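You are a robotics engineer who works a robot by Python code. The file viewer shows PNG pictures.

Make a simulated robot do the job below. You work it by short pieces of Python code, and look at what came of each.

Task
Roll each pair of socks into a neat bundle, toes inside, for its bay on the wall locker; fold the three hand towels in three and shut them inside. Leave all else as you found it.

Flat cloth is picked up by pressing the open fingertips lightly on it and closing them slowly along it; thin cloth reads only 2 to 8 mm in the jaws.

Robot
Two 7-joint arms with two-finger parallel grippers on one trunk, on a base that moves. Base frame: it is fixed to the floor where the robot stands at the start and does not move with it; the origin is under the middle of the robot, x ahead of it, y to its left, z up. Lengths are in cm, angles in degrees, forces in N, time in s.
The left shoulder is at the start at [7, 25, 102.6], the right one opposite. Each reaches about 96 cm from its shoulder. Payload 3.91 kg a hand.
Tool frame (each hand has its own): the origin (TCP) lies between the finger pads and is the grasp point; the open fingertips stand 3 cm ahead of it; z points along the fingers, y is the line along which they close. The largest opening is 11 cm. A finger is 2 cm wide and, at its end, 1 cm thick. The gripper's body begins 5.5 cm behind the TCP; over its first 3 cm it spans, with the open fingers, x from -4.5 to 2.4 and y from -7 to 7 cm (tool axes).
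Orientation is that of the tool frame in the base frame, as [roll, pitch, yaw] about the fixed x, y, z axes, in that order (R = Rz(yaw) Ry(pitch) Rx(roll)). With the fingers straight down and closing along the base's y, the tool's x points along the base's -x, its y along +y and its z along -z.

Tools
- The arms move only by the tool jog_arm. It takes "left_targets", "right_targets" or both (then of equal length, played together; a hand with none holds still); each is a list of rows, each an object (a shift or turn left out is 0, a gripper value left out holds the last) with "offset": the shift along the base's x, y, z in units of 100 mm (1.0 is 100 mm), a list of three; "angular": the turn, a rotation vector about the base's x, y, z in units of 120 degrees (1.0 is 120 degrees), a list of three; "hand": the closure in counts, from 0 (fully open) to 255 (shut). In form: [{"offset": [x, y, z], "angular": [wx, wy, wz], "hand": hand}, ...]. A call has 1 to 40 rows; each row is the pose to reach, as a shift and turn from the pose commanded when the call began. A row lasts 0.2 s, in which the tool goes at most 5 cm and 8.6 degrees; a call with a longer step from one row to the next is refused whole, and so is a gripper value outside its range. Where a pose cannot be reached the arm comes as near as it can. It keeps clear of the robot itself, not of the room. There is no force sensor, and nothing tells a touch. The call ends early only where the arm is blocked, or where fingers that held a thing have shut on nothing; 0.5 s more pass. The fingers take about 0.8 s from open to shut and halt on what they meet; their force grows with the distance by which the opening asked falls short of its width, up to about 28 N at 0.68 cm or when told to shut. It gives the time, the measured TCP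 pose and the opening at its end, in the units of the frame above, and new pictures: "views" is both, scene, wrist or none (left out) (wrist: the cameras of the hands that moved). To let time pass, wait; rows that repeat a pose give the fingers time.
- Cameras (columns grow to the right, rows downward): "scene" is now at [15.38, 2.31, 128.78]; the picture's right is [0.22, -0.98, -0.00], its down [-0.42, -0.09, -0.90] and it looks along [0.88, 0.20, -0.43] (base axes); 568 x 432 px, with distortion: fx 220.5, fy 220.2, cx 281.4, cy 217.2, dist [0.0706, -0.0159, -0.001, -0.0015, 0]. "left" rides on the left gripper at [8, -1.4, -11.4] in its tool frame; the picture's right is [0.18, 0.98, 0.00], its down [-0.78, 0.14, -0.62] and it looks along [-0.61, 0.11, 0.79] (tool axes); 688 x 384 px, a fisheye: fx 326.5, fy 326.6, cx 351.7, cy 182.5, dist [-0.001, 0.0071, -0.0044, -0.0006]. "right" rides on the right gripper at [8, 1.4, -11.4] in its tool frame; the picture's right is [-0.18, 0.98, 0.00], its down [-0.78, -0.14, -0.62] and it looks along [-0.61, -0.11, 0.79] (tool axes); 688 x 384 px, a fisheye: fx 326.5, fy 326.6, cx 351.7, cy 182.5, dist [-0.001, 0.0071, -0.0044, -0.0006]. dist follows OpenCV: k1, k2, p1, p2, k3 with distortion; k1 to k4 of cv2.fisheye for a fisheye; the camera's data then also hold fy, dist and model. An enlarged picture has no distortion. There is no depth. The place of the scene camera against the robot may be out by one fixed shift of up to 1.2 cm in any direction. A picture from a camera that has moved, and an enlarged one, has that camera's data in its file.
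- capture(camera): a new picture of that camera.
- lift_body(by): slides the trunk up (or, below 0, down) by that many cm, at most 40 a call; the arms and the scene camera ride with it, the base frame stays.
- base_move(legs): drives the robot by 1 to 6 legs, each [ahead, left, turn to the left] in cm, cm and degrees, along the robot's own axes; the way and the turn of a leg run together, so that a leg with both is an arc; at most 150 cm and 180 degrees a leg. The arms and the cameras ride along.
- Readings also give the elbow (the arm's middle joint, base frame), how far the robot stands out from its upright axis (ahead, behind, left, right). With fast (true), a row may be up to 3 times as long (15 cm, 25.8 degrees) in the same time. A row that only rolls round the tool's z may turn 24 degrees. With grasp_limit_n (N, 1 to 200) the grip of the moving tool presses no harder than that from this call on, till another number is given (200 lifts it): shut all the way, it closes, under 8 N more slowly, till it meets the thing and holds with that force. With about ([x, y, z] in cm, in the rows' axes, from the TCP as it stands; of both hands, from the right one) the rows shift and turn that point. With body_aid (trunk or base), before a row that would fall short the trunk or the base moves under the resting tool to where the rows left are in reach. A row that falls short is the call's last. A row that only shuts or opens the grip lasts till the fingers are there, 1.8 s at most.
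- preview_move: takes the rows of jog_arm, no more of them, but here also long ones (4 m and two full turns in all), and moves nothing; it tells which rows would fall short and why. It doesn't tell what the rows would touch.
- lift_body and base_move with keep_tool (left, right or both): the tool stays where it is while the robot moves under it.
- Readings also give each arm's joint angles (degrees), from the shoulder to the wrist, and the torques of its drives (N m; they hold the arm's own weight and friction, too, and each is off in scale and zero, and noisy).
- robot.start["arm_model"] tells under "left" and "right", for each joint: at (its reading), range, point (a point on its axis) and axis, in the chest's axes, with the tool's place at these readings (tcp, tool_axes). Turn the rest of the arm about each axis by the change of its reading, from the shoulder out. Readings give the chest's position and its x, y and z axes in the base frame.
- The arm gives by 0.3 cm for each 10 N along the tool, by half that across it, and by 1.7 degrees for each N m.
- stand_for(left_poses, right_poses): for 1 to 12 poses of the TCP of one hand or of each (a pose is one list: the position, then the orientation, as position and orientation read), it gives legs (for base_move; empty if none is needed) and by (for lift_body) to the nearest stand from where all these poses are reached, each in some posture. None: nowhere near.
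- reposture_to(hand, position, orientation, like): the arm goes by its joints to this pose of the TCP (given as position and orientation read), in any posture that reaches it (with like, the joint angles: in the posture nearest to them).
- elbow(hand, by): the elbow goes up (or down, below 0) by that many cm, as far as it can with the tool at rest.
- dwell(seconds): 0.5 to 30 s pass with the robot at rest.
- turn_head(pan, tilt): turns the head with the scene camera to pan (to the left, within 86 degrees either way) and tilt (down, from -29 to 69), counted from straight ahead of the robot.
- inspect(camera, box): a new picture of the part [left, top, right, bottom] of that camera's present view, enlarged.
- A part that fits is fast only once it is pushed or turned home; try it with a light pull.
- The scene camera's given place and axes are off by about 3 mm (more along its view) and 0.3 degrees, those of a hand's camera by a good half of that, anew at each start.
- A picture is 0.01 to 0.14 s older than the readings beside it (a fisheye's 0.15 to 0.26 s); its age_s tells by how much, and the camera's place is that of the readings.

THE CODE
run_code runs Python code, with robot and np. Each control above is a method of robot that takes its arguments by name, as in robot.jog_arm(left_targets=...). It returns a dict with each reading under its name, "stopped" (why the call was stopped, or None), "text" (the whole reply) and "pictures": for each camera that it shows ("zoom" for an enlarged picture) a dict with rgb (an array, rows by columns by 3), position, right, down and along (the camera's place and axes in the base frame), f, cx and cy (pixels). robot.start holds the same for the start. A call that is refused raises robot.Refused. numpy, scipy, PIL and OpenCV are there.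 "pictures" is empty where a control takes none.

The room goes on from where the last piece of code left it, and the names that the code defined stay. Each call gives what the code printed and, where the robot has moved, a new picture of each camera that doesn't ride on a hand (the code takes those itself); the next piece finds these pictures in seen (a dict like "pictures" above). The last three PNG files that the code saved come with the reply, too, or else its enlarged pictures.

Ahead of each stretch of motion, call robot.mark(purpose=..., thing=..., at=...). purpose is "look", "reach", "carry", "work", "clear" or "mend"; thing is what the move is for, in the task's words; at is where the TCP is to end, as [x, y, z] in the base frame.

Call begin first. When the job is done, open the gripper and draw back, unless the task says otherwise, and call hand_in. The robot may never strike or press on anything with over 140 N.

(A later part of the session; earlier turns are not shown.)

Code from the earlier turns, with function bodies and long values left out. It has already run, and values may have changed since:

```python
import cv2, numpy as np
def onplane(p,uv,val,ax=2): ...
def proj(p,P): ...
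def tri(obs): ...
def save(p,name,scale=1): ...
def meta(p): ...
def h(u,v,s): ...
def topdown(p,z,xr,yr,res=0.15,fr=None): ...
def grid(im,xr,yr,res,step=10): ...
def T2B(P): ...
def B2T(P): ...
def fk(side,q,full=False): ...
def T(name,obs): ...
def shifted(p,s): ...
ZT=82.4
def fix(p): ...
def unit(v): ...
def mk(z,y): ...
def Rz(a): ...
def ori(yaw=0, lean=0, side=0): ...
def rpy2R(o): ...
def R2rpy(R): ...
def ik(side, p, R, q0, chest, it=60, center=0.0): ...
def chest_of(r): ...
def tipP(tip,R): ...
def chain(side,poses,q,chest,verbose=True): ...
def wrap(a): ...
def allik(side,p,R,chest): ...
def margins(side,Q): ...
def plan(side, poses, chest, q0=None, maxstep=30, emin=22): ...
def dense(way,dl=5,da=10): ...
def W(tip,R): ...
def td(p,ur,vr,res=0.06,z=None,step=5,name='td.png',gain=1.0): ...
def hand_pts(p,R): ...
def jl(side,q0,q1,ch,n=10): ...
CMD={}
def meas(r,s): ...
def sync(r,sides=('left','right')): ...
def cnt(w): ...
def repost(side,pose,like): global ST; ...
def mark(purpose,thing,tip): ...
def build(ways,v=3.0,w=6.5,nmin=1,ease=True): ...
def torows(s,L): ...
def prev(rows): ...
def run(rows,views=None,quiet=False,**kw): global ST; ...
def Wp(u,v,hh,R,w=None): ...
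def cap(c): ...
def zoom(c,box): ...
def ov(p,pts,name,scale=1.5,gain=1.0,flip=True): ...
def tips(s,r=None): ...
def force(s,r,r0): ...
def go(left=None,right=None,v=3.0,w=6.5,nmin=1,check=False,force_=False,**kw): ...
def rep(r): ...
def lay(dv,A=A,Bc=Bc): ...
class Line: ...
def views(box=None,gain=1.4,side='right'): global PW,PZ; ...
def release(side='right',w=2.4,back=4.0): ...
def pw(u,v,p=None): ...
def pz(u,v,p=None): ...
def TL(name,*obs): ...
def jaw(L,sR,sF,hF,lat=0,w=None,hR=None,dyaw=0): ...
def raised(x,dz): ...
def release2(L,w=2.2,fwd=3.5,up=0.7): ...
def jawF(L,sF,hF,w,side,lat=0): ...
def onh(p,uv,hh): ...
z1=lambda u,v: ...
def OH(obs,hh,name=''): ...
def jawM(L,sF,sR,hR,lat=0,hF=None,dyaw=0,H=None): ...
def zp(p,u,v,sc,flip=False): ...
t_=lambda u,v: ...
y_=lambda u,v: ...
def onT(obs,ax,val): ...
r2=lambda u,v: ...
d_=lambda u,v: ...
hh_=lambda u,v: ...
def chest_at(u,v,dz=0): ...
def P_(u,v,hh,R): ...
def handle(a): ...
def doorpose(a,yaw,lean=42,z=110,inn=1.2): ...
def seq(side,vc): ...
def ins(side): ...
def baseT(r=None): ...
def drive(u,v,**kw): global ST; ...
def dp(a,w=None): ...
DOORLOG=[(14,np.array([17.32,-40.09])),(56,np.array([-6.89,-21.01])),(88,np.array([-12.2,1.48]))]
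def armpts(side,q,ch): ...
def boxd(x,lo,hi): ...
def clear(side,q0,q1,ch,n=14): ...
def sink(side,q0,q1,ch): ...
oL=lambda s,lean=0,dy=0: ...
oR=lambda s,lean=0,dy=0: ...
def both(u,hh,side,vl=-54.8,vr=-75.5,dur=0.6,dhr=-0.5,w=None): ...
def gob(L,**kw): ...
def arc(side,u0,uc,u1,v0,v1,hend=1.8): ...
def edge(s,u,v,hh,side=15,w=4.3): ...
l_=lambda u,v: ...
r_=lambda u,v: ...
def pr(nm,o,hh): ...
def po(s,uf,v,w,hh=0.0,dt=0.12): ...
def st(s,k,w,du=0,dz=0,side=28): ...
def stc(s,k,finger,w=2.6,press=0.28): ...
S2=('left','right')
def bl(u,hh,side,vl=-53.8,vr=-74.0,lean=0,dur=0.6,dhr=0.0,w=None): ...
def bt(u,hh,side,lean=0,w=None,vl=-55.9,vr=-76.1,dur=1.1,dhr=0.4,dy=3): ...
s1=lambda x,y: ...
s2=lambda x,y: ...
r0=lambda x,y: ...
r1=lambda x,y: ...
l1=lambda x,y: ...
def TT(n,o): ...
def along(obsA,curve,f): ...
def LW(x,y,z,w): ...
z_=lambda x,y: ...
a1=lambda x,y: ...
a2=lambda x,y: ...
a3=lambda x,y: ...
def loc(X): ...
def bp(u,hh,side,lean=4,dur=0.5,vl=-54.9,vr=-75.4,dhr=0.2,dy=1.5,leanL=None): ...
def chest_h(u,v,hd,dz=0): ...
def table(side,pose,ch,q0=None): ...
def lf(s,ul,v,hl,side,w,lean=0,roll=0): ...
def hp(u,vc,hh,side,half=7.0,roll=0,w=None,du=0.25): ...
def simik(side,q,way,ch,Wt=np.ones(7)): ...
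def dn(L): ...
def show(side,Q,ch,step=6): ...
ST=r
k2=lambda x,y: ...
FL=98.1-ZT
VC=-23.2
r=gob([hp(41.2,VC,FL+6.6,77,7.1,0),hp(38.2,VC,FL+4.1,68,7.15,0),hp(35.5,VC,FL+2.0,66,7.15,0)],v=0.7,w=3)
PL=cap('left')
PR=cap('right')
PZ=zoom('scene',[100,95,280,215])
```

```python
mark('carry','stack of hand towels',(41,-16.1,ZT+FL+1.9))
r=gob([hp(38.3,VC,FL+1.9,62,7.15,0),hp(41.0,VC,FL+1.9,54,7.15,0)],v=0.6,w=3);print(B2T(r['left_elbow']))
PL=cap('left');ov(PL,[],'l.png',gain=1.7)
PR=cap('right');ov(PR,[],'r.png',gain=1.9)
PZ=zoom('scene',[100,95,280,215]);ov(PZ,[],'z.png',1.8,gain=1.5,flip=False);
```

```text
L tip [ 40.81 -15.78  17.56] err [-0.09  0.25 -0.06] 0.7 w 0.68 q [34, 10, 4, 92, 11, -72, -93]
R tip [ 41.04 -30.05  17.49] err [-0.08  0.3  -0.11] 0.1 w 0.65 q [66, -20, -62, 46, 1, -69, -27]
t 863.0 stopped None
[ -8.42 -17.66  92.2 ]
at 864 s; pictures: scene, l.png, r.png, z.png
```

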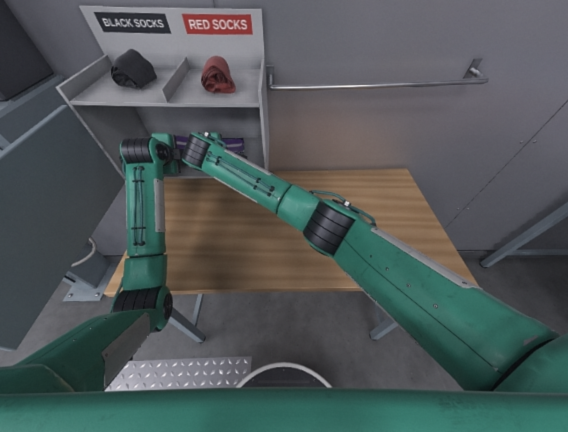

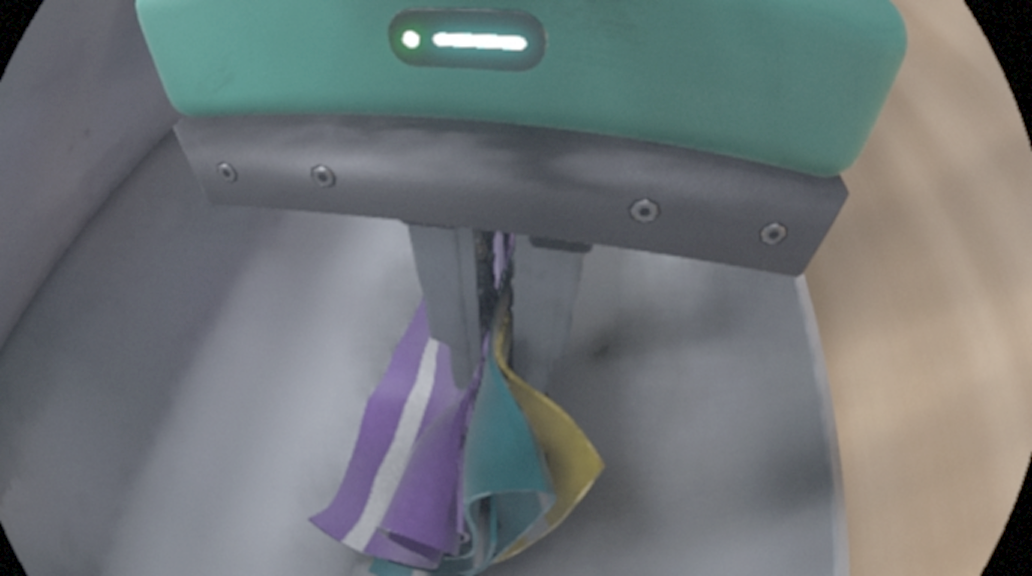

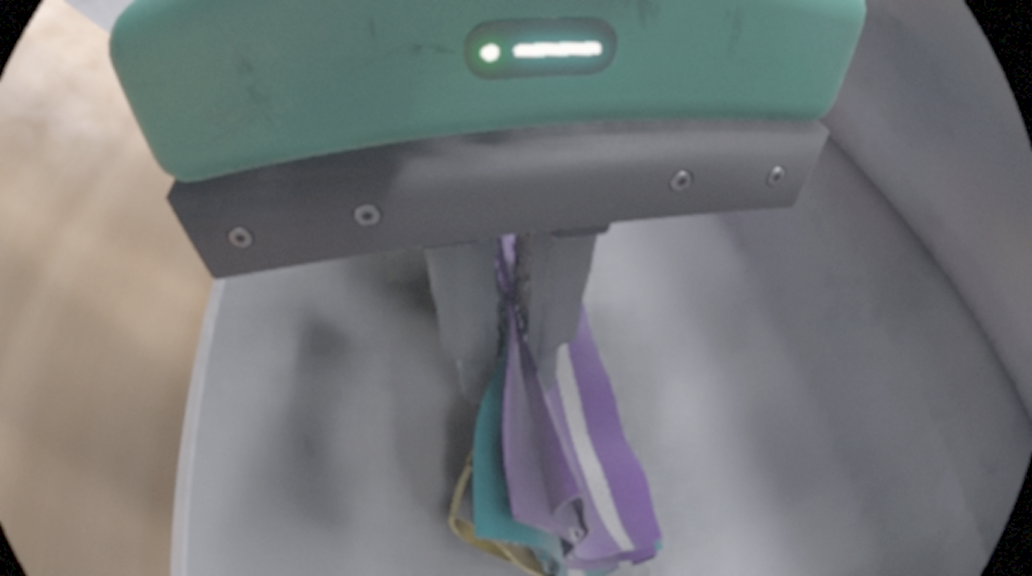

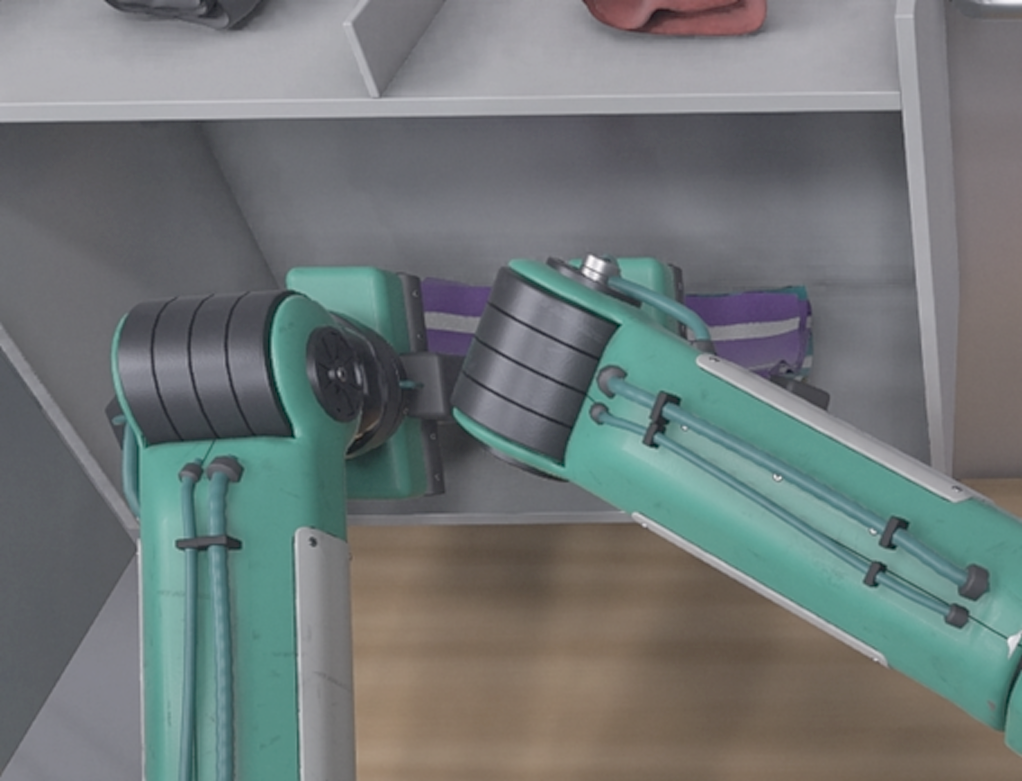

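```python
mark('clear','stack of hand towels',(24,-16.3,ZT+FL+6))
ways={}
for s in S2:
    p,R=CMD[s];up=R[:,1]*np.sign(R[2,1]);p1=p+up*(3.8-0.66)/2
    ways[s]=[(p1,R,3.8),(p1+[-3.5,0,-0.3],R,3.8),(p1+[-7.5,0,-0.2],R,3.8),(p1+[-14,0,2.5],R,3.8)]
r=go(**ways,v=[0.4,0.8,1.0,1.8],nmin=[4,1,1,1]);print(B2T(r['left_elbow']))
PL=cap('left');ov(PL,[],'l.png',gain=1.7)
PR=cap('right');ov(PR,[],'r.png',gain=1.9)
PZ=zoom('scene',[130,115,270,195]);ov(PZ,[],'z.png',1.8,gain=1.5,flip=False);
```

```text
L tip [ 27.75 -15.73  21.24] err [-0.05  0.32 -0.13] 0.1 w 3.91 q [24, 11, 8, 117, 13, -88, -92]
R tip [ 27.94 -30.08  21.22] err [-0.12  0.26 -0.15] 0.2 w 3.65 q [59, -14, -66, 78, -1, -93, -24]
t 867.8 stopped None
[-14.75 -16.59  88.5 ]
at 868 s; pictures: scene, l.png, r.png, z.png
```

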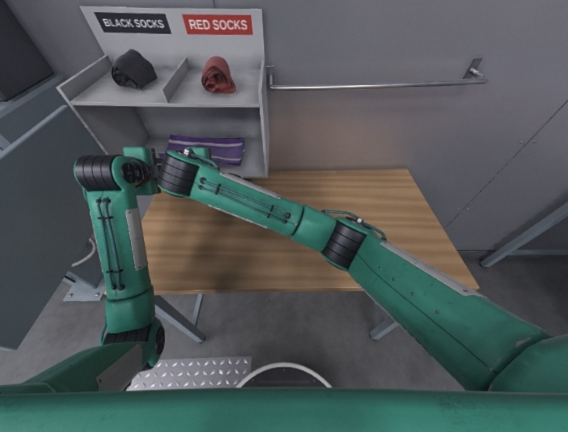

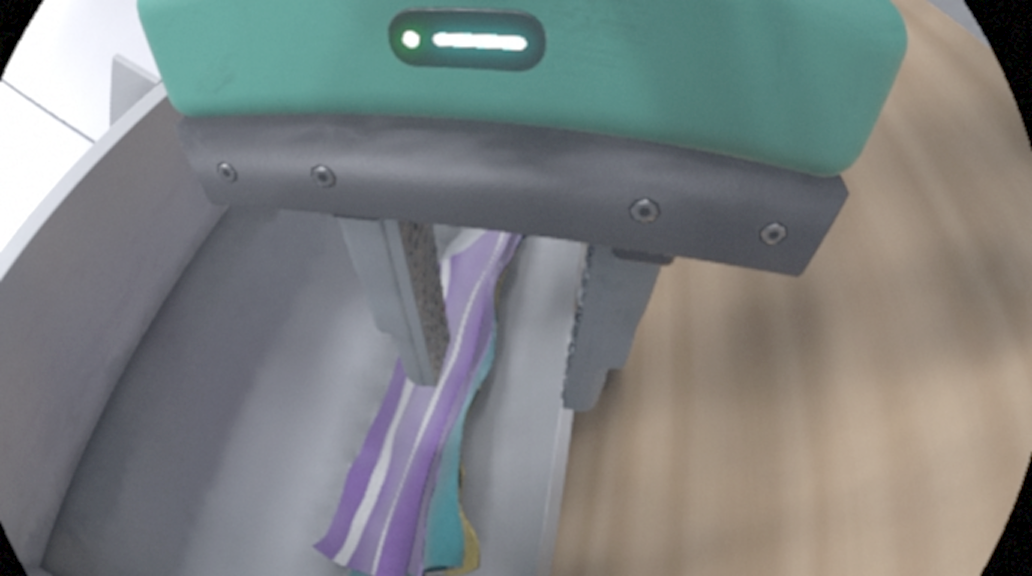

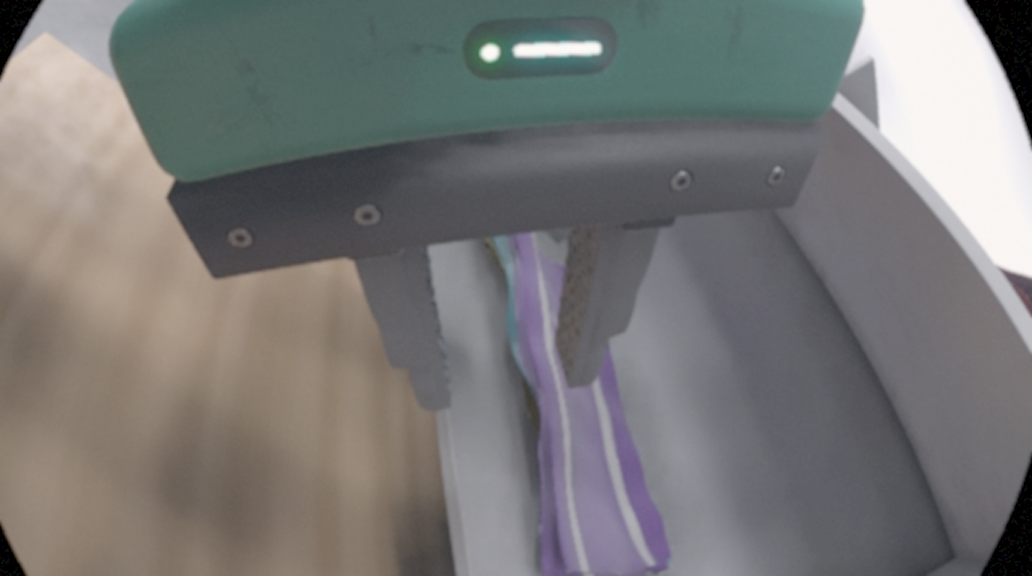

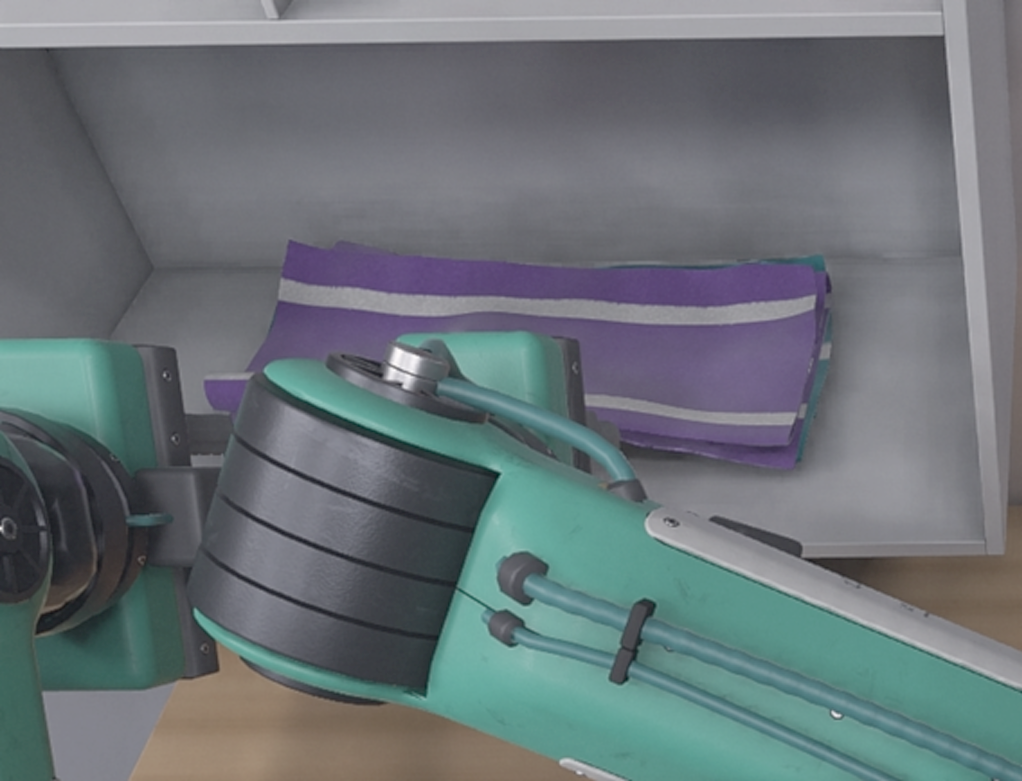

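```python
print(DOORLOG)
HG=np.array([30.2,0.9])
def dpt(a,rad,off):
    # point at radius rad from hinge, off = distance outside the door's outer face; a = opening angle
    t=np.radians(a);d=np.array([-np.sin(t),-np.cos(t)]);n=np.array([-np.cos(t),np.sin(t)])
    return HG+rad*d+(off+0.1)*n
print(dpt(0,42,0),dpt(88,46,0),dpt(88,46,-1.5))
def doorclear(side,q,ch,a,skip=2):
    t=np.radians(a);d=np.array([-np.sin(t),-np.cos(t)]);n=np.array([-np.cos(t),np.sin(t)]);m=99
    for x,r_ in armpts(side,q,ch)[skip:]:
        y=np.array([(x[:2]-HG)@d,(x[:2]-HG)@n,x[2]])
        m=min(m,boxd(y,(0,-1.6,97.5),(46.5,0.1,120.8))-r_,boxd(y,(41.8,0,102.5),(43.4,4.7,115.7))-r_)
    return m
def Lp(u,v,z,side,dy,lean=0,w=None): return Wp(u,v,z-ZT,oL(side,lean,dy),w)
def test(way,q,ch,angs=None,step=7):
    D=dn(way);Q=simik('left',q,D,ch)
    for k in list(range(0,len(Q),step))+[len(Q)-1]:
        q=Q[k];t,R,P,A=fk('left',q,True);tip=ch[0]+ch[1]@(t+3*R[:,2])
        a=88 if angs is None else np.degrees(np.arctan2(-(tip[0]-HG[0]),-(tip[1]-HG[1])))-1.5
        print('  ',q.round().astype(int),'tip',tip.round(),'elb',(ch[0]+ch[1]@P[3]).round(),'door %.0f'%doorclear('left',q,ch,a),'margin %.0f'%margins('left',q[None]).min())
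    return Q[-1]
ch=chest_of(ST);qL=ST['left_joint angles']
print('no base move')
w1=[CMD['left'],Lp(12,-17,114,50,-8),Lp(-2,-13,126,45,-25),Lp(-7,-2,126.5,42,-40),Lp(-7,3,123,42,-45),Lp(-7,2.5,118.3,42,-45)]
q=test(w1,qL,ch)
w2=[w1[-1]]+[Lp(*dpt(a,37,0.9),118.3,42,-45+0.35*(88-a)) for a in range(80,-1,-10)]
q=test(w2,q,ch,1)
print('base back')
q=test([CMD['left'],Lp(17,-19,116,50,-8),Lp(12,-19,126,45,-25)],qL,ch)
d=np.array([-17,8,0]);ch2=(ch[0]+d,ch[1])
w1=[Lp(12+d[0],-19+d[1],126,45,-25),Lp(-7,-2,126.5,42,-40),Lp(-7,3,123,42,-45),Lp(-7,2.5,118.3,42,-45)]
q=test(w1,q,ch2);q=test(w2,q,ch2,1)
```

```text
[(14, array([ 17.32, -40.09])), (56, array([ -6.89, -21.01])), (88, array([-12.2 ,   1.48]))]
[ 30.1 -41.1] [-15.78  -0.61] [-15.72  -2.1 ]
no base move
   [ 24  11   8 117  13 -88 -91] tip [ 28. -16. 104.] elb [-14. -17.  89.] door 4 margin 27
   [  25   14   12  131   21 -106  -91] tip [ 19. -17. 109.] elb [-14. -15.  89.] door 3 margin 9
   [  32   16   18  141   34 -126  -89] tip [ 11. -17. 115.] elb [-10. -14.  92.] door 4 margin -11
   [  50   17   30  143   56 -152  -84] tip [  3. -15. 121.] elb [ -2. -13. 101.] door 3 margin -37
   [  81    6   46  136   73 -189  -75] tip [ -3. -11. 126.] elb [  7. -20. 119.] door 6 margin -74
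   [  94   13   58  123   67 -204  -91] tip [ -7.  -2. 127.] elb [  6. -15. 127.] door 7 margin -89
   [  88   17   67  118   79 -206  -92] tip [ -7.   3. 121.] elb [  6. -12. 123.] door 1 margin -91
   [  85   16   70  120   82 -207  -91] tip [ -7.   2. 118.] elb [  6. -13. 121.] door -0 margin -92
   [  85   16   70  120   82 -207  -91] tip [ -7.   2. 118.] elb [  6. -13. 121.] door 0 margin -92
   [  83    4   65  135   76 -205  -90] tip [ -6.  -7. 118.] elb [  8. -21. 120.] door -0 margin -90
   [  76   -9   54  144   86 -198  -69] tip [ -3. -16. 118.] elb [  7. -30. 115.] door -3 margin -83
   [  76  -32   49  147  111 -212  -25] tip [  2. -23. 118.] elb [  2. -45. 116.] door -3 margin -97
   [  73  -50   47  141  122 -233    1] tip [  9. -29. 118.] elb [ -6. -55. 117.] door 5 margin -118
   [  71  -57   47  129  127 -249   19] tip [ 17. -34. 118.] elb [-10. -58. 117.] door 8 margin -134
   [  71  -55   48  114  130 -260   32] tip [ 25. -36. 118.] elb [ -9. -57. 117.] door 8 margin -145
   [  72  -52   49  107  131 -264   38] tip [ 29. -36. 118.] elb [ -7. -56. 117.] door 8 margin -149
base back
   [ 24  11   8 117  13 -88 -91] tip [ 28. -16. 104.] elb [-14. -17.  89.] door 4 margin 27
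   [  30   13    9  128   20 -107  -90] tip [ 22. -18. 111.] elb [-11. -16.  91.] door 4 margin 8
   [  42   14   12  133   31 -127  -89] tip [ 16. -19. 118.] elb [ -5. -15.  96.] door 6 margin -12
   [  58   13   16  128   45 -145  -89] tip [ 12. -19. 126.] elb [  2. -16. 105.] door 6 margin -30
   [  58   13   16  128   45 -145  -89] tip [ -5. -11. 126.] elb [-15.  -8. 105.] door -2 margin -30
   [  61   21   29  117   60 -151 -103] tip [ -7.  -2. 127.] elb [-16.  -2. 107.] door -7 margin -36
   [  51   25   35  113   62 -147 -116] tip [ -7.   3. 121.] elb [-20.   1. 102.] door -3 margin -32
   [  47   24   36  114   62 -145 -119] tip [ -7.   2. 118.] elb [-22.   0. 100.] door -2 margin -30
   [  47   24   36  114   62 -145 -119] tip [ -7.   2. 118.] elb [-22.   0. 100.] door -2 margin -30
   [  47   15   27  125   55 -143 -107] tip [ -6.  -7. 118.] elb [-20.  -6.  99.] door -1 margin -28
   [  47    9   14  128   44 -138  -99] tip [ -3. -16. 118.] elb [-19. -11.  98.] door 3 margin -23
   [  48    4    1  123   32 -129  -94] tip [  2. -23. 118.] elb [-18. -14.  98.] door 6 margin -14
   [  51    1   -8  112   22 -120  -90] tip [  9. -29. 118.] elb [-17. -17. 100.] door 7 margin -5
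   [  56   -3  -13   97   15 -109  -87] tip [ 17. -34. 118.] elb [-15. -20. 103.] door 8 margin 6
   [ 64  -5 -14  76  11 -97 -85] tip [ 25. -36. 118.] elb [-13. -22. 108.] door 8 margin 18
   [ 68  -6 -14  66  10 -91 -84] tip [ 29. -36. 118.] elb [-12. -22. 111.] door 8 margin 17
at 868 s; pictures: none, as the robot has not moved
```

```python
print('start',B2T([0,0,0]))
wA=[CMD['left'],Lp(20,-18,103,66,-5),Lp(12,-19,101,78,-10)]
qA=test(wA,qL,ch)
for bu,bv in[(-68,-47),(-64,-47)]:
    b=baseT();d=np.array([bu-b[0],bv-b[1],0]);ch2=(ch[0]+d,ch[1]);print(bu,bv)
    w1=[Lp(12+d[0],-19+d[1],101,78,-10),Lp(-19,-10,100.5,80,-18),Lp(-20,-1,100.3,80,-26),Lp(-17.5,2.5,100.3,80,-30),Lp(*dpt(88,43,1.2),100.3,80,-32)]
    q=test(w1,qA,ch2,step=4)
    w2=[w1[-1]]+[Lp(*dpt(a,43-5*(88-a)/88,1.0*a/88),100.3,80,-32+0.28*(88-a)) for a in range(80,-1,-10)]
    q=test(w2,q,ch2,1)
```

```text
start [-52.87 -10.95   0.  ]
   [ 24  11   8 117  13 -88 -91] tip [ 28. -16. 104.] elb [-14. -17.  89.] door 4 margin 27
   [  4   9  13 133  22 -71 -97] tip [ 19. -18. 103.] elb [-27. -19.  84.] door 4 margin 11
   [ -14    8   17  139   35  -51 -106] tip [ 12. -19. 101.] elb [-40. -19.  85.] door 4 margin 5
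-68 -47
   [ -14    8   17  139   35  -51 -106] tip [-17. -17. 101.] elb [-68. -17.  85.] door 11 margin 5
   [ -20   19   25  135   55  -44 -113] tip [-18. -12. 101.] elb [-72.  -9.  88.] door 10 margin 9
   [ -26   28   31  129   78  -40 -126] tip [-19.  -7. 100.] elb [-74.  -3.  92.] door 8 margin 15
   [ -27   32   38  121   96  -45 -140] tip [-20.  -2. 100.] elb [-74.  -1.  93.] door 9 margin 23
   [ -22   36   39  111  105  -52 -147] tip [-18.   2. 100.] elb [-71.   1.  94.] door 10 margin 25
   [ -15   39   32  106  105  -52 -148] tip [-14.   1. 100.] elb [-67.   3.  94.] door 6 margin 24
   [ -13   40   30  105  104  -52 -147] tip [-13.   1. 100.] elb [-66.   3.  94.] door 4 margin 25
   [ -13   40   30  105  104  -52 -147] tip [-13.   1. 100.] elb [-66.   3.  94.] door 4 margin 25
   [ -13   38   20  116   88  -39 -132] tip [-11.  -8. 100.] elb [-66.   2.  93.] door 3 margin 28
   [  -4   31    8  120   59  -38 -111] tip [ -7. -17. 100.] elb [-61.  -2.  90.] door 3 margin 24
   [   8   16   -1  116   36  -44 -104] tip [ -2. -25. 100.] elb [-54. -12.  86.] door 3 margin 28
   [  18    4   -5  105   21  -43 -102] tip [  6. -31. 100.] elb [-47. -20.  86.] door 3 margin 27
   [  29   -4   -5   87   10  -37 -100] tip [ 15. -35. 100.] elb [-40. -26.  90.] door 3 margin 19
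   [ 43  -9  -1  63   3 -26 -98] tip [ 25. -37. 100.] elb [-33. -29.  96.] door 3 margin 14
   [ 53 -10   3  44  -3 -17 -95] tip [ 30. -37. 100.] elb [-28. -30. 101.] door 4 margin 13
-64 -47
   [ -14    8   17  139   35  -51 -106] tip [-13. -17. 101.] elb [-64. -17.  85.] door 7 margin 5
   [ -24   17   26  138   54  -44 -112] tip [-16. -13. 101.] elb [-70. -10.  88.] door 9 margin 6
   [ -33   25   34  134   78  -37 -126] tip [-19.  -9. 100.] elb [-75.  -5.  93.] door 9 margin 10
   [ -34   29   41  126   98  -42 -141] tip [-20.  -4. 100.] elb [-75.  -2.  95.] door 9 margin 18
   [ -31   33   43  117  108  -50 -149] tip [-19.   1. 100.] elb [-72.   0.  95.] door 10 margin 23
   [ -25   38   39  111  109  -52 -150] tip [-15.   2. 100.] elb [-68.   2.  95.] door 7 margin 22
   [ -22   39   35  109  109  -51 -149] tip [-13.   1. 100.] elb [-66.   3.  95.] door 4 margin 23
   [ -22   39   35  109  109  -51 -149] tip [-13.   1. 100.] elb [-66.   3.  95.] door 4 margin 23
   [ -22   39   25  120   92  -37 -134] tip [-11.  -8. 100.] elb [-66.   3.  95.] door 3 margin 24
   [ -11   33   10  125   59  -36 -110] tip [ -7. -17. 100.] elb [-61.  -1.  91.] door 3 margin 19
   [   2   17    0  123   35  -44 -102] tip [ -2. -25. 100.] elb [-53. -11.  86.] door 3 margin 21
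   [  13    5   -6  112   19  -44 -100] tip [  6. -31. 100.] elb [-46. -20.  85.] door 3 margin 28
   [ 24  -4  -6  95   9 -40 -99] tip [ 15. -35. 100.] elb [-39. -26.  88.] door 3 margin 19
   [ 36  -9  -3  74   1 -31 -96] tip [ 25. -37. 100.] elb [-32. -30.  93.] door 3 margin 14
   [ 45 -11   1  59  -3 -24 -94] tip [ 30. -37. 100.] elb [-28. -31.  97.] door 4 margin 12
at 868 s; pictures: none, as the robot has not moved
```

```python
mark('clear','stack of hand towels',(17,-19,102))
r=go(left=[Lp(23,-17.3,103,61,-3,w=3),Lp(17,-19,102,72,-9,w=1.5)],right=[Wp(22,-39,21,oR(54),6),Wp(16,-60,19.5,oR(54),9)],v=2.6)
PZ=zoom('scene',[145,120,260,185]);ov(PZ,[],'z.png',2,gain=1.5,flip=False)
A2=zoom('left',[270,30,450,240]);ov(A2,[],'l.png',1.4,gain=1.7)
print(A2['rgb'].shape)
```

```text
L tip [ 16.94 -18.7   19.51] err [-0.06  0.29 -0.09] 0.1 w 1.4 q [-2, 9, 15, 135, 28, -63, -101]
R tip [ 16.01 -59.71  19.34] err [ 0.    0.28 -0.17] 0.3 w 9.05 q [44, 28, -60, 131, 4, -102, -26]
t 870.9 stopped None
(688, 688, 3)
at 871 s; pictures: scene, z.png, l.png
```

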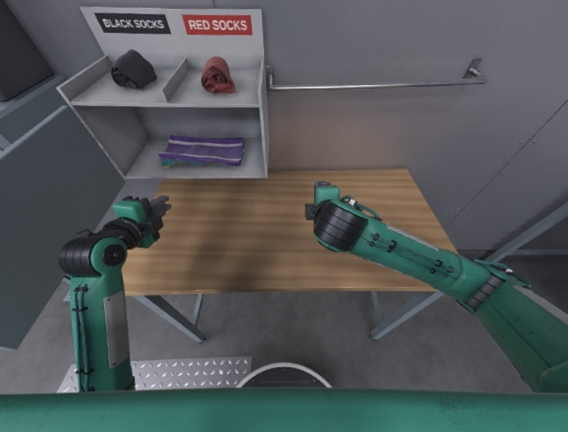

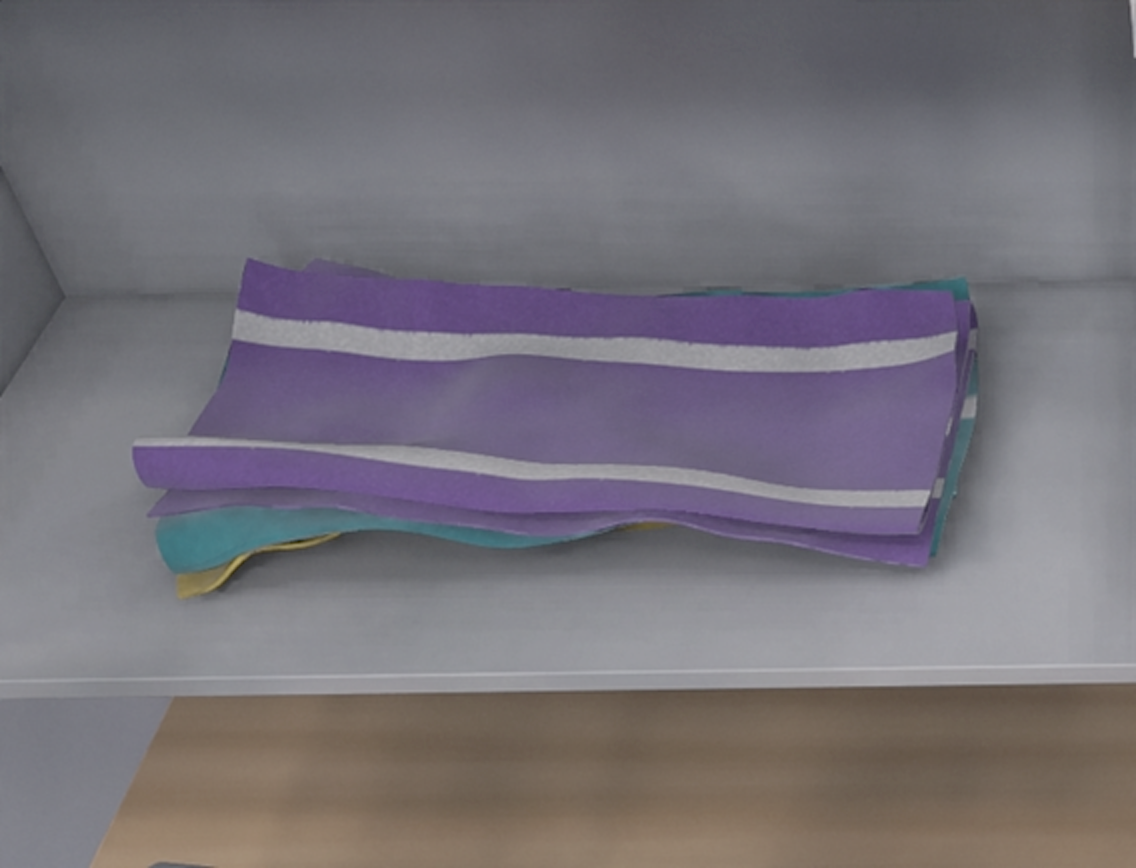

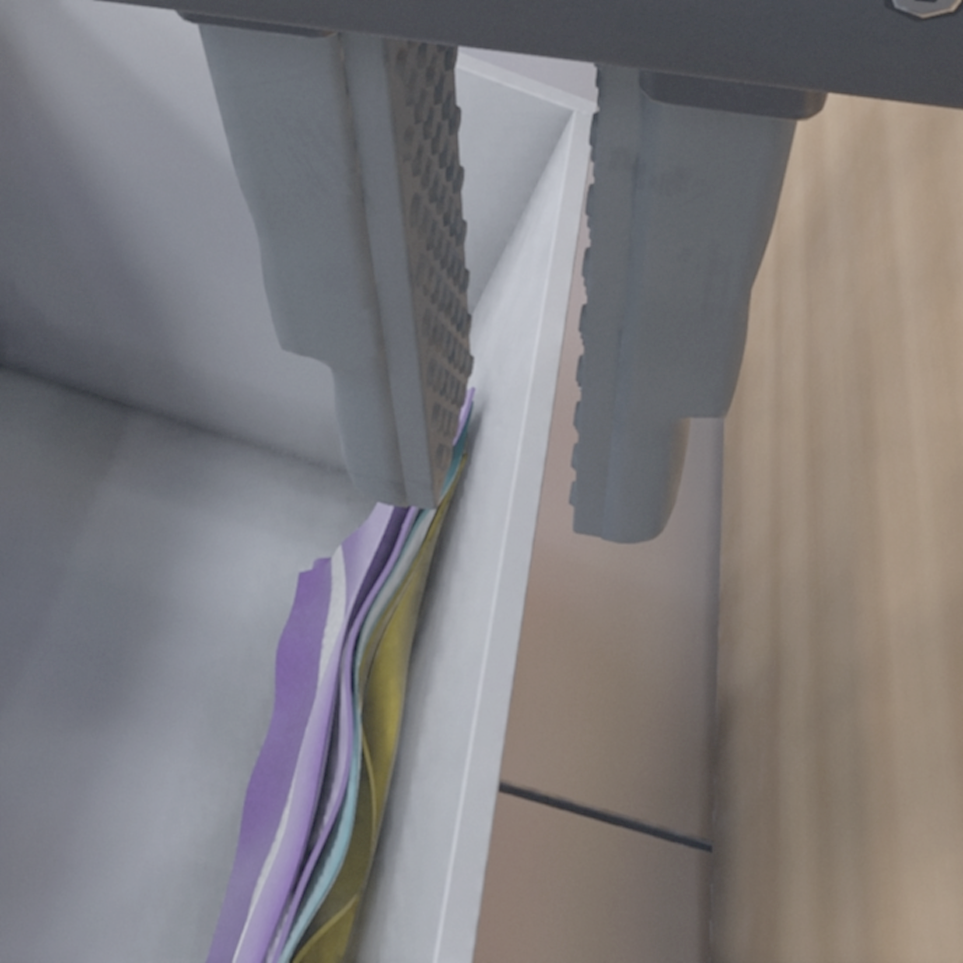

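```python
A3=zoom('left',[290,0,420,130]);ov(A3,[],'l.png',1.5,gain=1.7)
PL=cap('left');ov(PL,[],'l2.png',gain=1.5)
Z2=zoom('scene',[152,135,202,175]);ov(Z2,[],'z.png',1.8,gain=1.6,flip=False);
```

```text
at 871 s; pictures: l.png, l2.png, z.png
```

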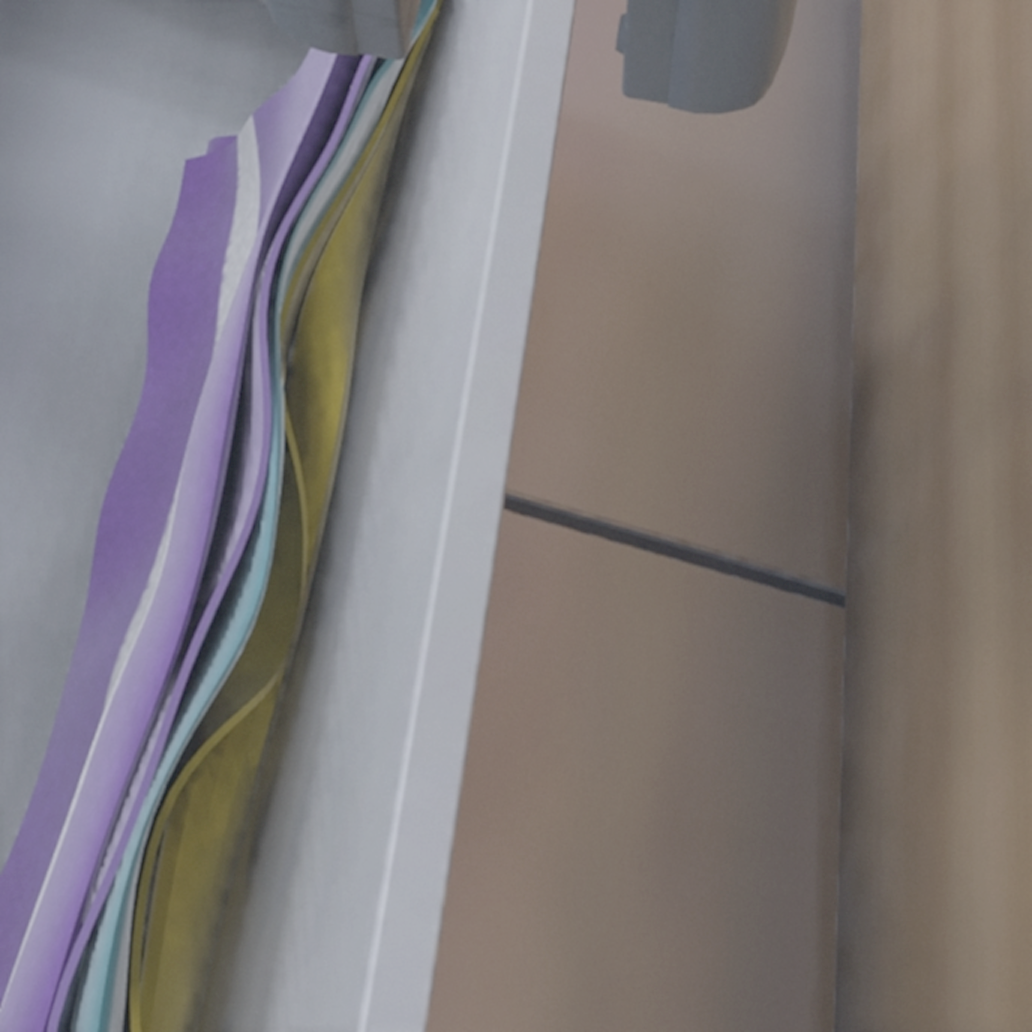

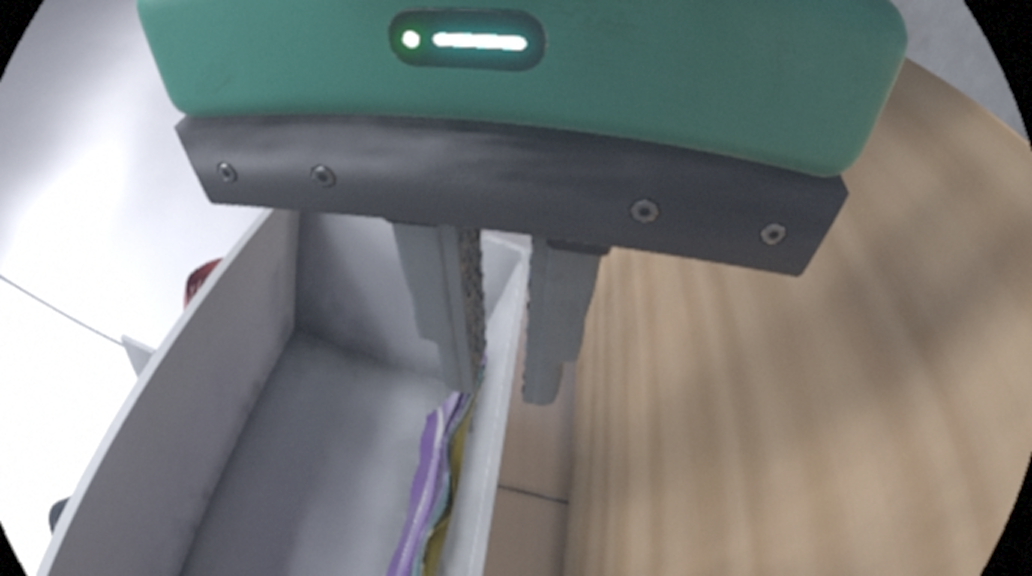

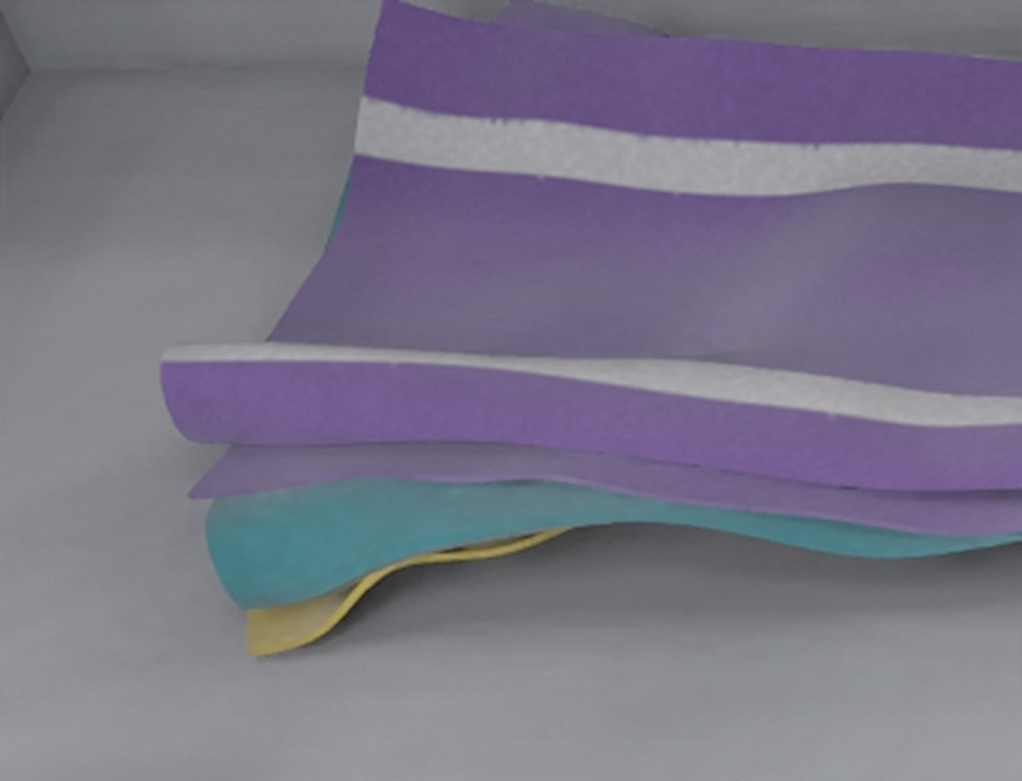

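```python
y2=lambda x,y:zp(Z2,x,y,1.8);k2=lambda x,y:zp(PZ,x,y,2)
print('yellow corner',np.round(onT(y2(255,655),2,98.3),1))
for nm,o in dict(tealLow=y2(245,608),tealTop=y2(215,500),pHem=y2(188,496),pLow=y2(195,440),pTop=y2(170,350),pValley=y2(325,255),pA=y2(358,125),pCorner=y2(383,2)).items():
    print(nm,[np.round(onT(o,1,v_)-[0,0,98.1],1).tolist() for v_ in(-9.3,-10.0)])
for nm,o in dict(pHemR=k2(926,566),pFoldR=k2(920,532),pBR=k2(928,497),pAR=k2(955,343),pCR=k2(952,292),tealFar=k2(967,279)).items():
    print(nm,[np.round(onT(o,2,98.1+hh),1).tolist() for hh in(1,2.5)])
a3=lambda x,y:zp(A3,x,y,1.5,1)
for nm,o,u_ in [('p top',a3(40,900),38.3),('p top',a3(130,620),38),('teal',a3(90,1000),36.8),('yellow hem',a3(135,1000),37.5),('yellow hem',a3(290,370),38.5),('far hem',a3(100,520),51),('far hem',a3(15,830),51)]: print(nm,np.round(onT(o,0,u_)-[0,0,98.1],1))
```

```text
yellow corner [ 35.4 -10.5  98.3]
tealLow [[37.7, -9.3, -0.6], [36.6, -10.0, 0.3]]
tealTop [[38.4, -9.3, 1.2], [37.3, -10.0, 2.0]]
pHem [[37.7, -9.3, 1.8], [36.6, -10.0, 2.6]]
pLow [[38.7, -9.3, 2.3], [37.6, -10.0, 3.1]]
pTop [[39.2, -9.3, 3.8], [38.1, -10.0, 4.5]]
pValley [[45.2, -9.3, 1.7], [43.9, -10.0, 2.5]]
pA [[48.2, -9.3, 2.6], [46.9, -10.0, 3.3]]
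pCorner [[50.9, -9.3, 3.5], [49.6, -10.0, 4.3]]
pHemR [[35.6, -35.6, 99.1], [33.6, -36.0, 100.6]]
pFoldR [[37.5, -35.2, 99.1], [35.4, -35.7, 100.6]]
pBR [[39.4, -35.2, 99.1], [37.3, -35.7, 100.6]]
pAR [[48.9, -35.2, 99.1], [46.5, -35.7, 100.6]]
pCR [[52.4, -34.7, 99.1], [49.9, -35.2, 100.6]]
tealFar [[53.3, -35.2, 99.1], [50.8, -35.7, 100.6]]
p top [ 38.3 -17.6   3.5]
p top [ 38.  -21.4   3.3]
teal [ 36.8 -16.2   2.7]
yellow hem [ 37.5 -16.5   2. ]
yellow hem [ 38.5 -26.2   1.7]
far hem [ 51.  -28.2   3.1]
far hem [ 51.  -22.    3.1]
at 871 s; pictures: none, as the robot has not moved
```

```python
mark('reach','locker door',(-13,1,100.3))
r=drive(-66,-48)
PS=cap('scene');ov(PS,[np.r_[dpt(88,46.3,-1.6),97.5],np.r_[dpt(88,46.3,-1.6),120.8],np.r_[dpt(88,46.3,0),120.8]],'s.png',2,flip=False)
PL=cap('left');ov(PL,[],'l.png',gain=1.4)
D1=zoom('scene',[10,140,190,330]);ov(D1,[np.r_[dpt(88,46.3,-1.6),97.5],np.r_[dpt(88,46.3,-1.6),120.8],np.r_[dpt(88,46.3,0),120.8],np.r_[dpt(88,46.3,0),97.5]],'z.png',1.8,gain=1.3,flip=False);
```

```text
L tip [ -9.87 -17.59  19.57] err [0. 0. 0.] 0.0 w 1.4 q [-2, 10, 15, 134, 29, -63, -101]
R tip [-10.9  -58.61  19.46] err [0. 0. 0.] 0.0 w 9.05 q [44, 27, -60, 131, 4, -102, -26]
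t 873.2 stopped None
base [-66.21 -48.38  -0.3 ]
at 873 s; pictures: scene, s.png, l.png, z.png
```

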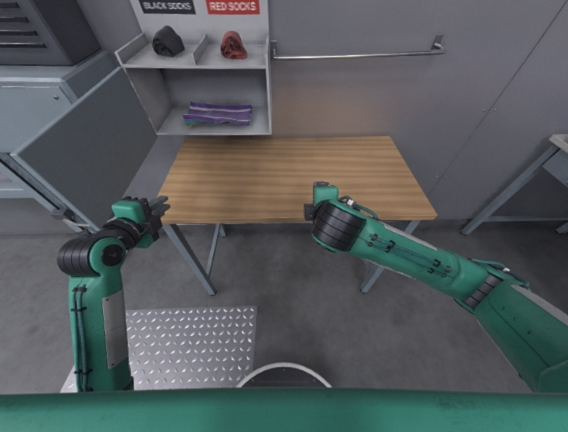

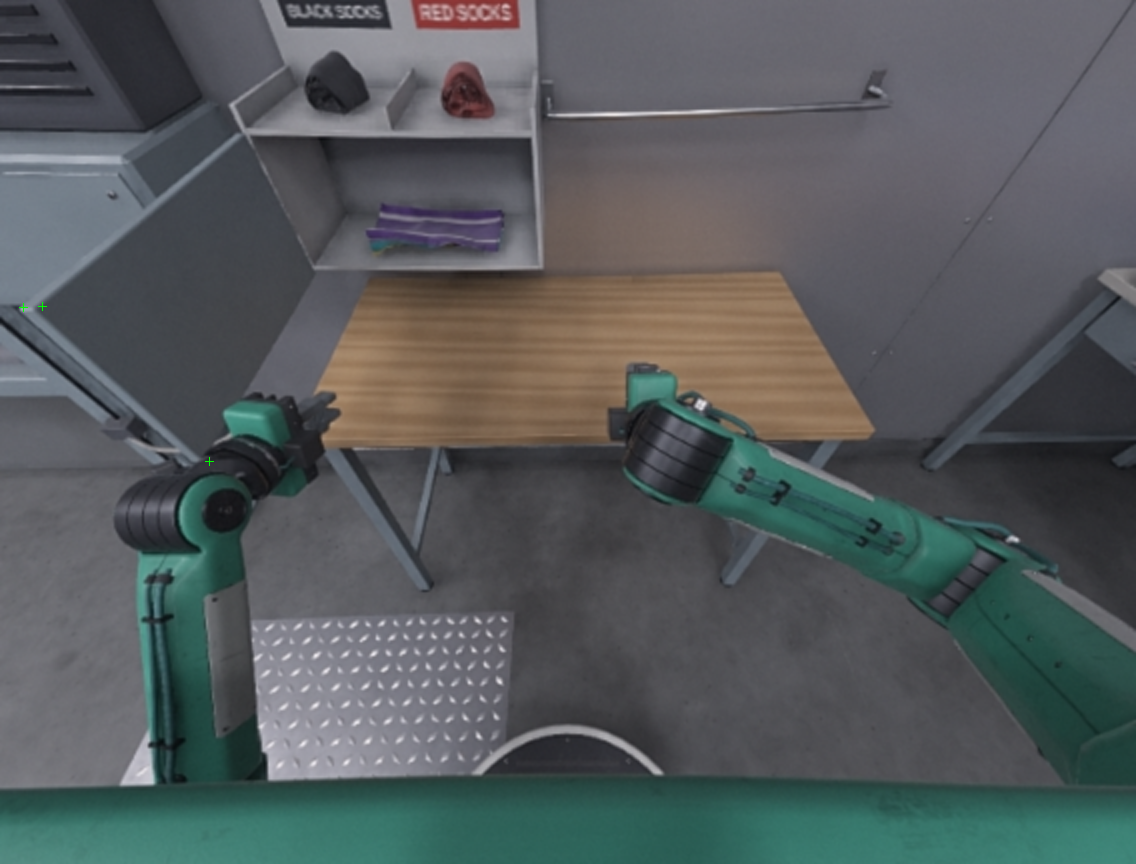

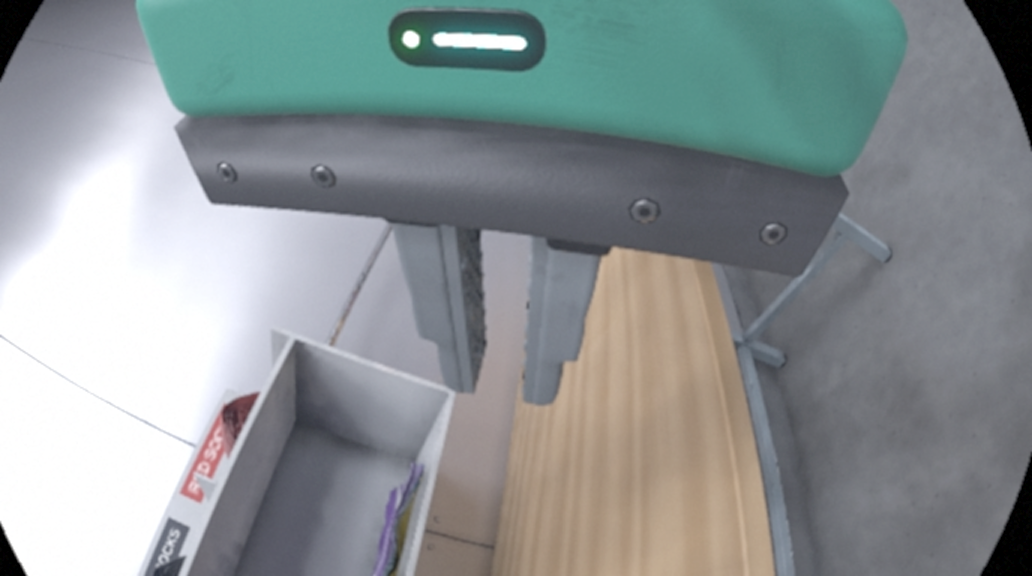

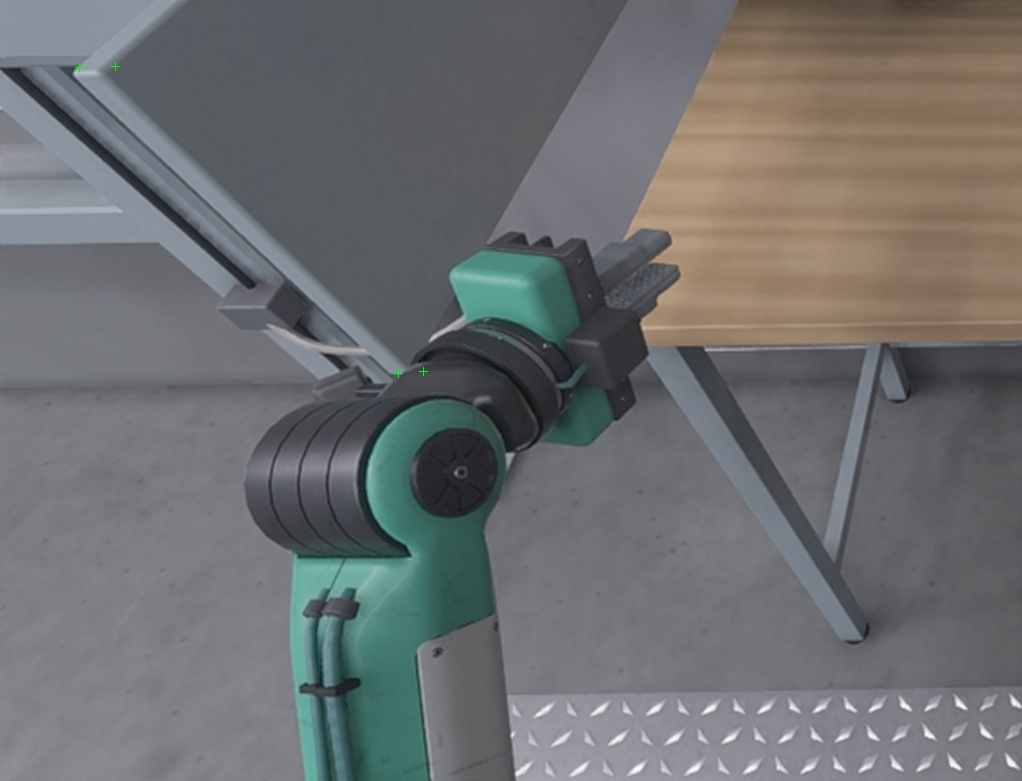

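```python
ch=chest_of(ST)
w1=[Lp(-17,-14,100.6,80,-16,w=0.8),Lp(-21,-4,100,85,-25,w=0),Lp(-19,2.8,99.9,87,-30,w=0),Lp(*dpt(88,43,2.6),99.9,87,-32,w=0)]
def dsw(a,off=None):
    f=(88-a)/88
    return Lp(*dpt(a,43-6.5*f,(1.0*a/88) if off is None else off),99.9+0.6*f,87-11*f,-32+0.30*(88-a),w=0)
w2=[dsw(a) for a in(86,76,64,52,40,28,16,8,3)]
q=test([CMD['left']]+w1,ST['left_joint angles'],ch,step=5);test([w1[-1]]+w2,q,ch,1,step=8)
r=go(left=w1,v=2.2,quiet=True)
PL=cap('left');ov(PL,[],'l0.png',gain=1.4)
mark('work','locker door',(28,-35.6,100.5))
r0_=r
r=go(left=w2,v=[0.9,1.7,2.2,2.2,2.2,2.2,1.9,1.3,0.8])
PL=cap('left');ov(PL,[],'l.png',gain=1.4)
D1=zoom('scene',[120,40,300,170]);ov(D1,[],'z.png',1.8,gain=1.3,flip=False);
```

```text
[  -2   10   15  134   29  -63 -101] tip [-10. -18. 102.] elb [-58. -17.  85.] door 5 margin 10
   [ -17   16   24  135   52  -48 -112] tip [-16. -15. 101.] elb [-69. -13.  87.] door 9 margin 9
   [ -28   24   33  129   83  -39 -132] tip [-19.  -9. 100.] elb [-74.  -7.  91.] door 9 margin 15
   [ -27   26   41  119  106  -49 -152] tip [-21.  -3. 100.] elb [-74.  -5.  92.] door 10 margin 20
   [ -20   31   42  106  114  -57 -158] tip [-18.   3. 100.] elb [-69.  -2.  92.] door 11 margin 14
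   [ -13   35   35  101  113  -56 -158] tip [-13.   2. 100.] elb [-65.  -1.  92.] door 6 margin 14
   [ -13   35   35  101  113  -56 -158] tip [-13.   2. 100.] elb [-65.  -1.  92.] door 5 margin 14
   [ -15   32   26  113   99  -42 -146] tip [-11.  -7. 100.] elb [-66.  -2.  91.] door 4 margin 26
   [  -8   29   11  120   67  -34 -121] tip [ -7. -16. 100.] elb [-62.  -4.  89.] door 3 margin 24
   [   6   13    2  116   37  -42 -109] tip [  0. -25. 100.] elb [-53. -15.  85.] door 3 margin 28
   [  19    0   -2  102   19  -43 -105] tip [  9. -32. 100.] elb [-44. -24.  87.] door 2 margin 23
   [  32   -8    0   82    7  -37 -103] tip [ 20. -35. 100.] elb [-36. -30.  91.] door 2 margin 15
   [ 46 -10   5  59  -2 -29 -99] tip [ 28. -36. 100.] elb [-29. -32.  98.] door 3 margin 13
L tip [ 28.13 -35.77  17.95] err [-0.02 -0.   -0.13] 0.1 w 0.0 q [45, -10, 4, 60, -1, -29, -98]
R tip [-10.85 -58.63  19.45] err [ 0.05 -0.02 -0.01] 0.1 w 9.05 q [44, 27, -60, 132, 4, -102, -26]
t 885.9 stopped None
at 886 s; pictures: scene, l0.png, l.png, z.png
```

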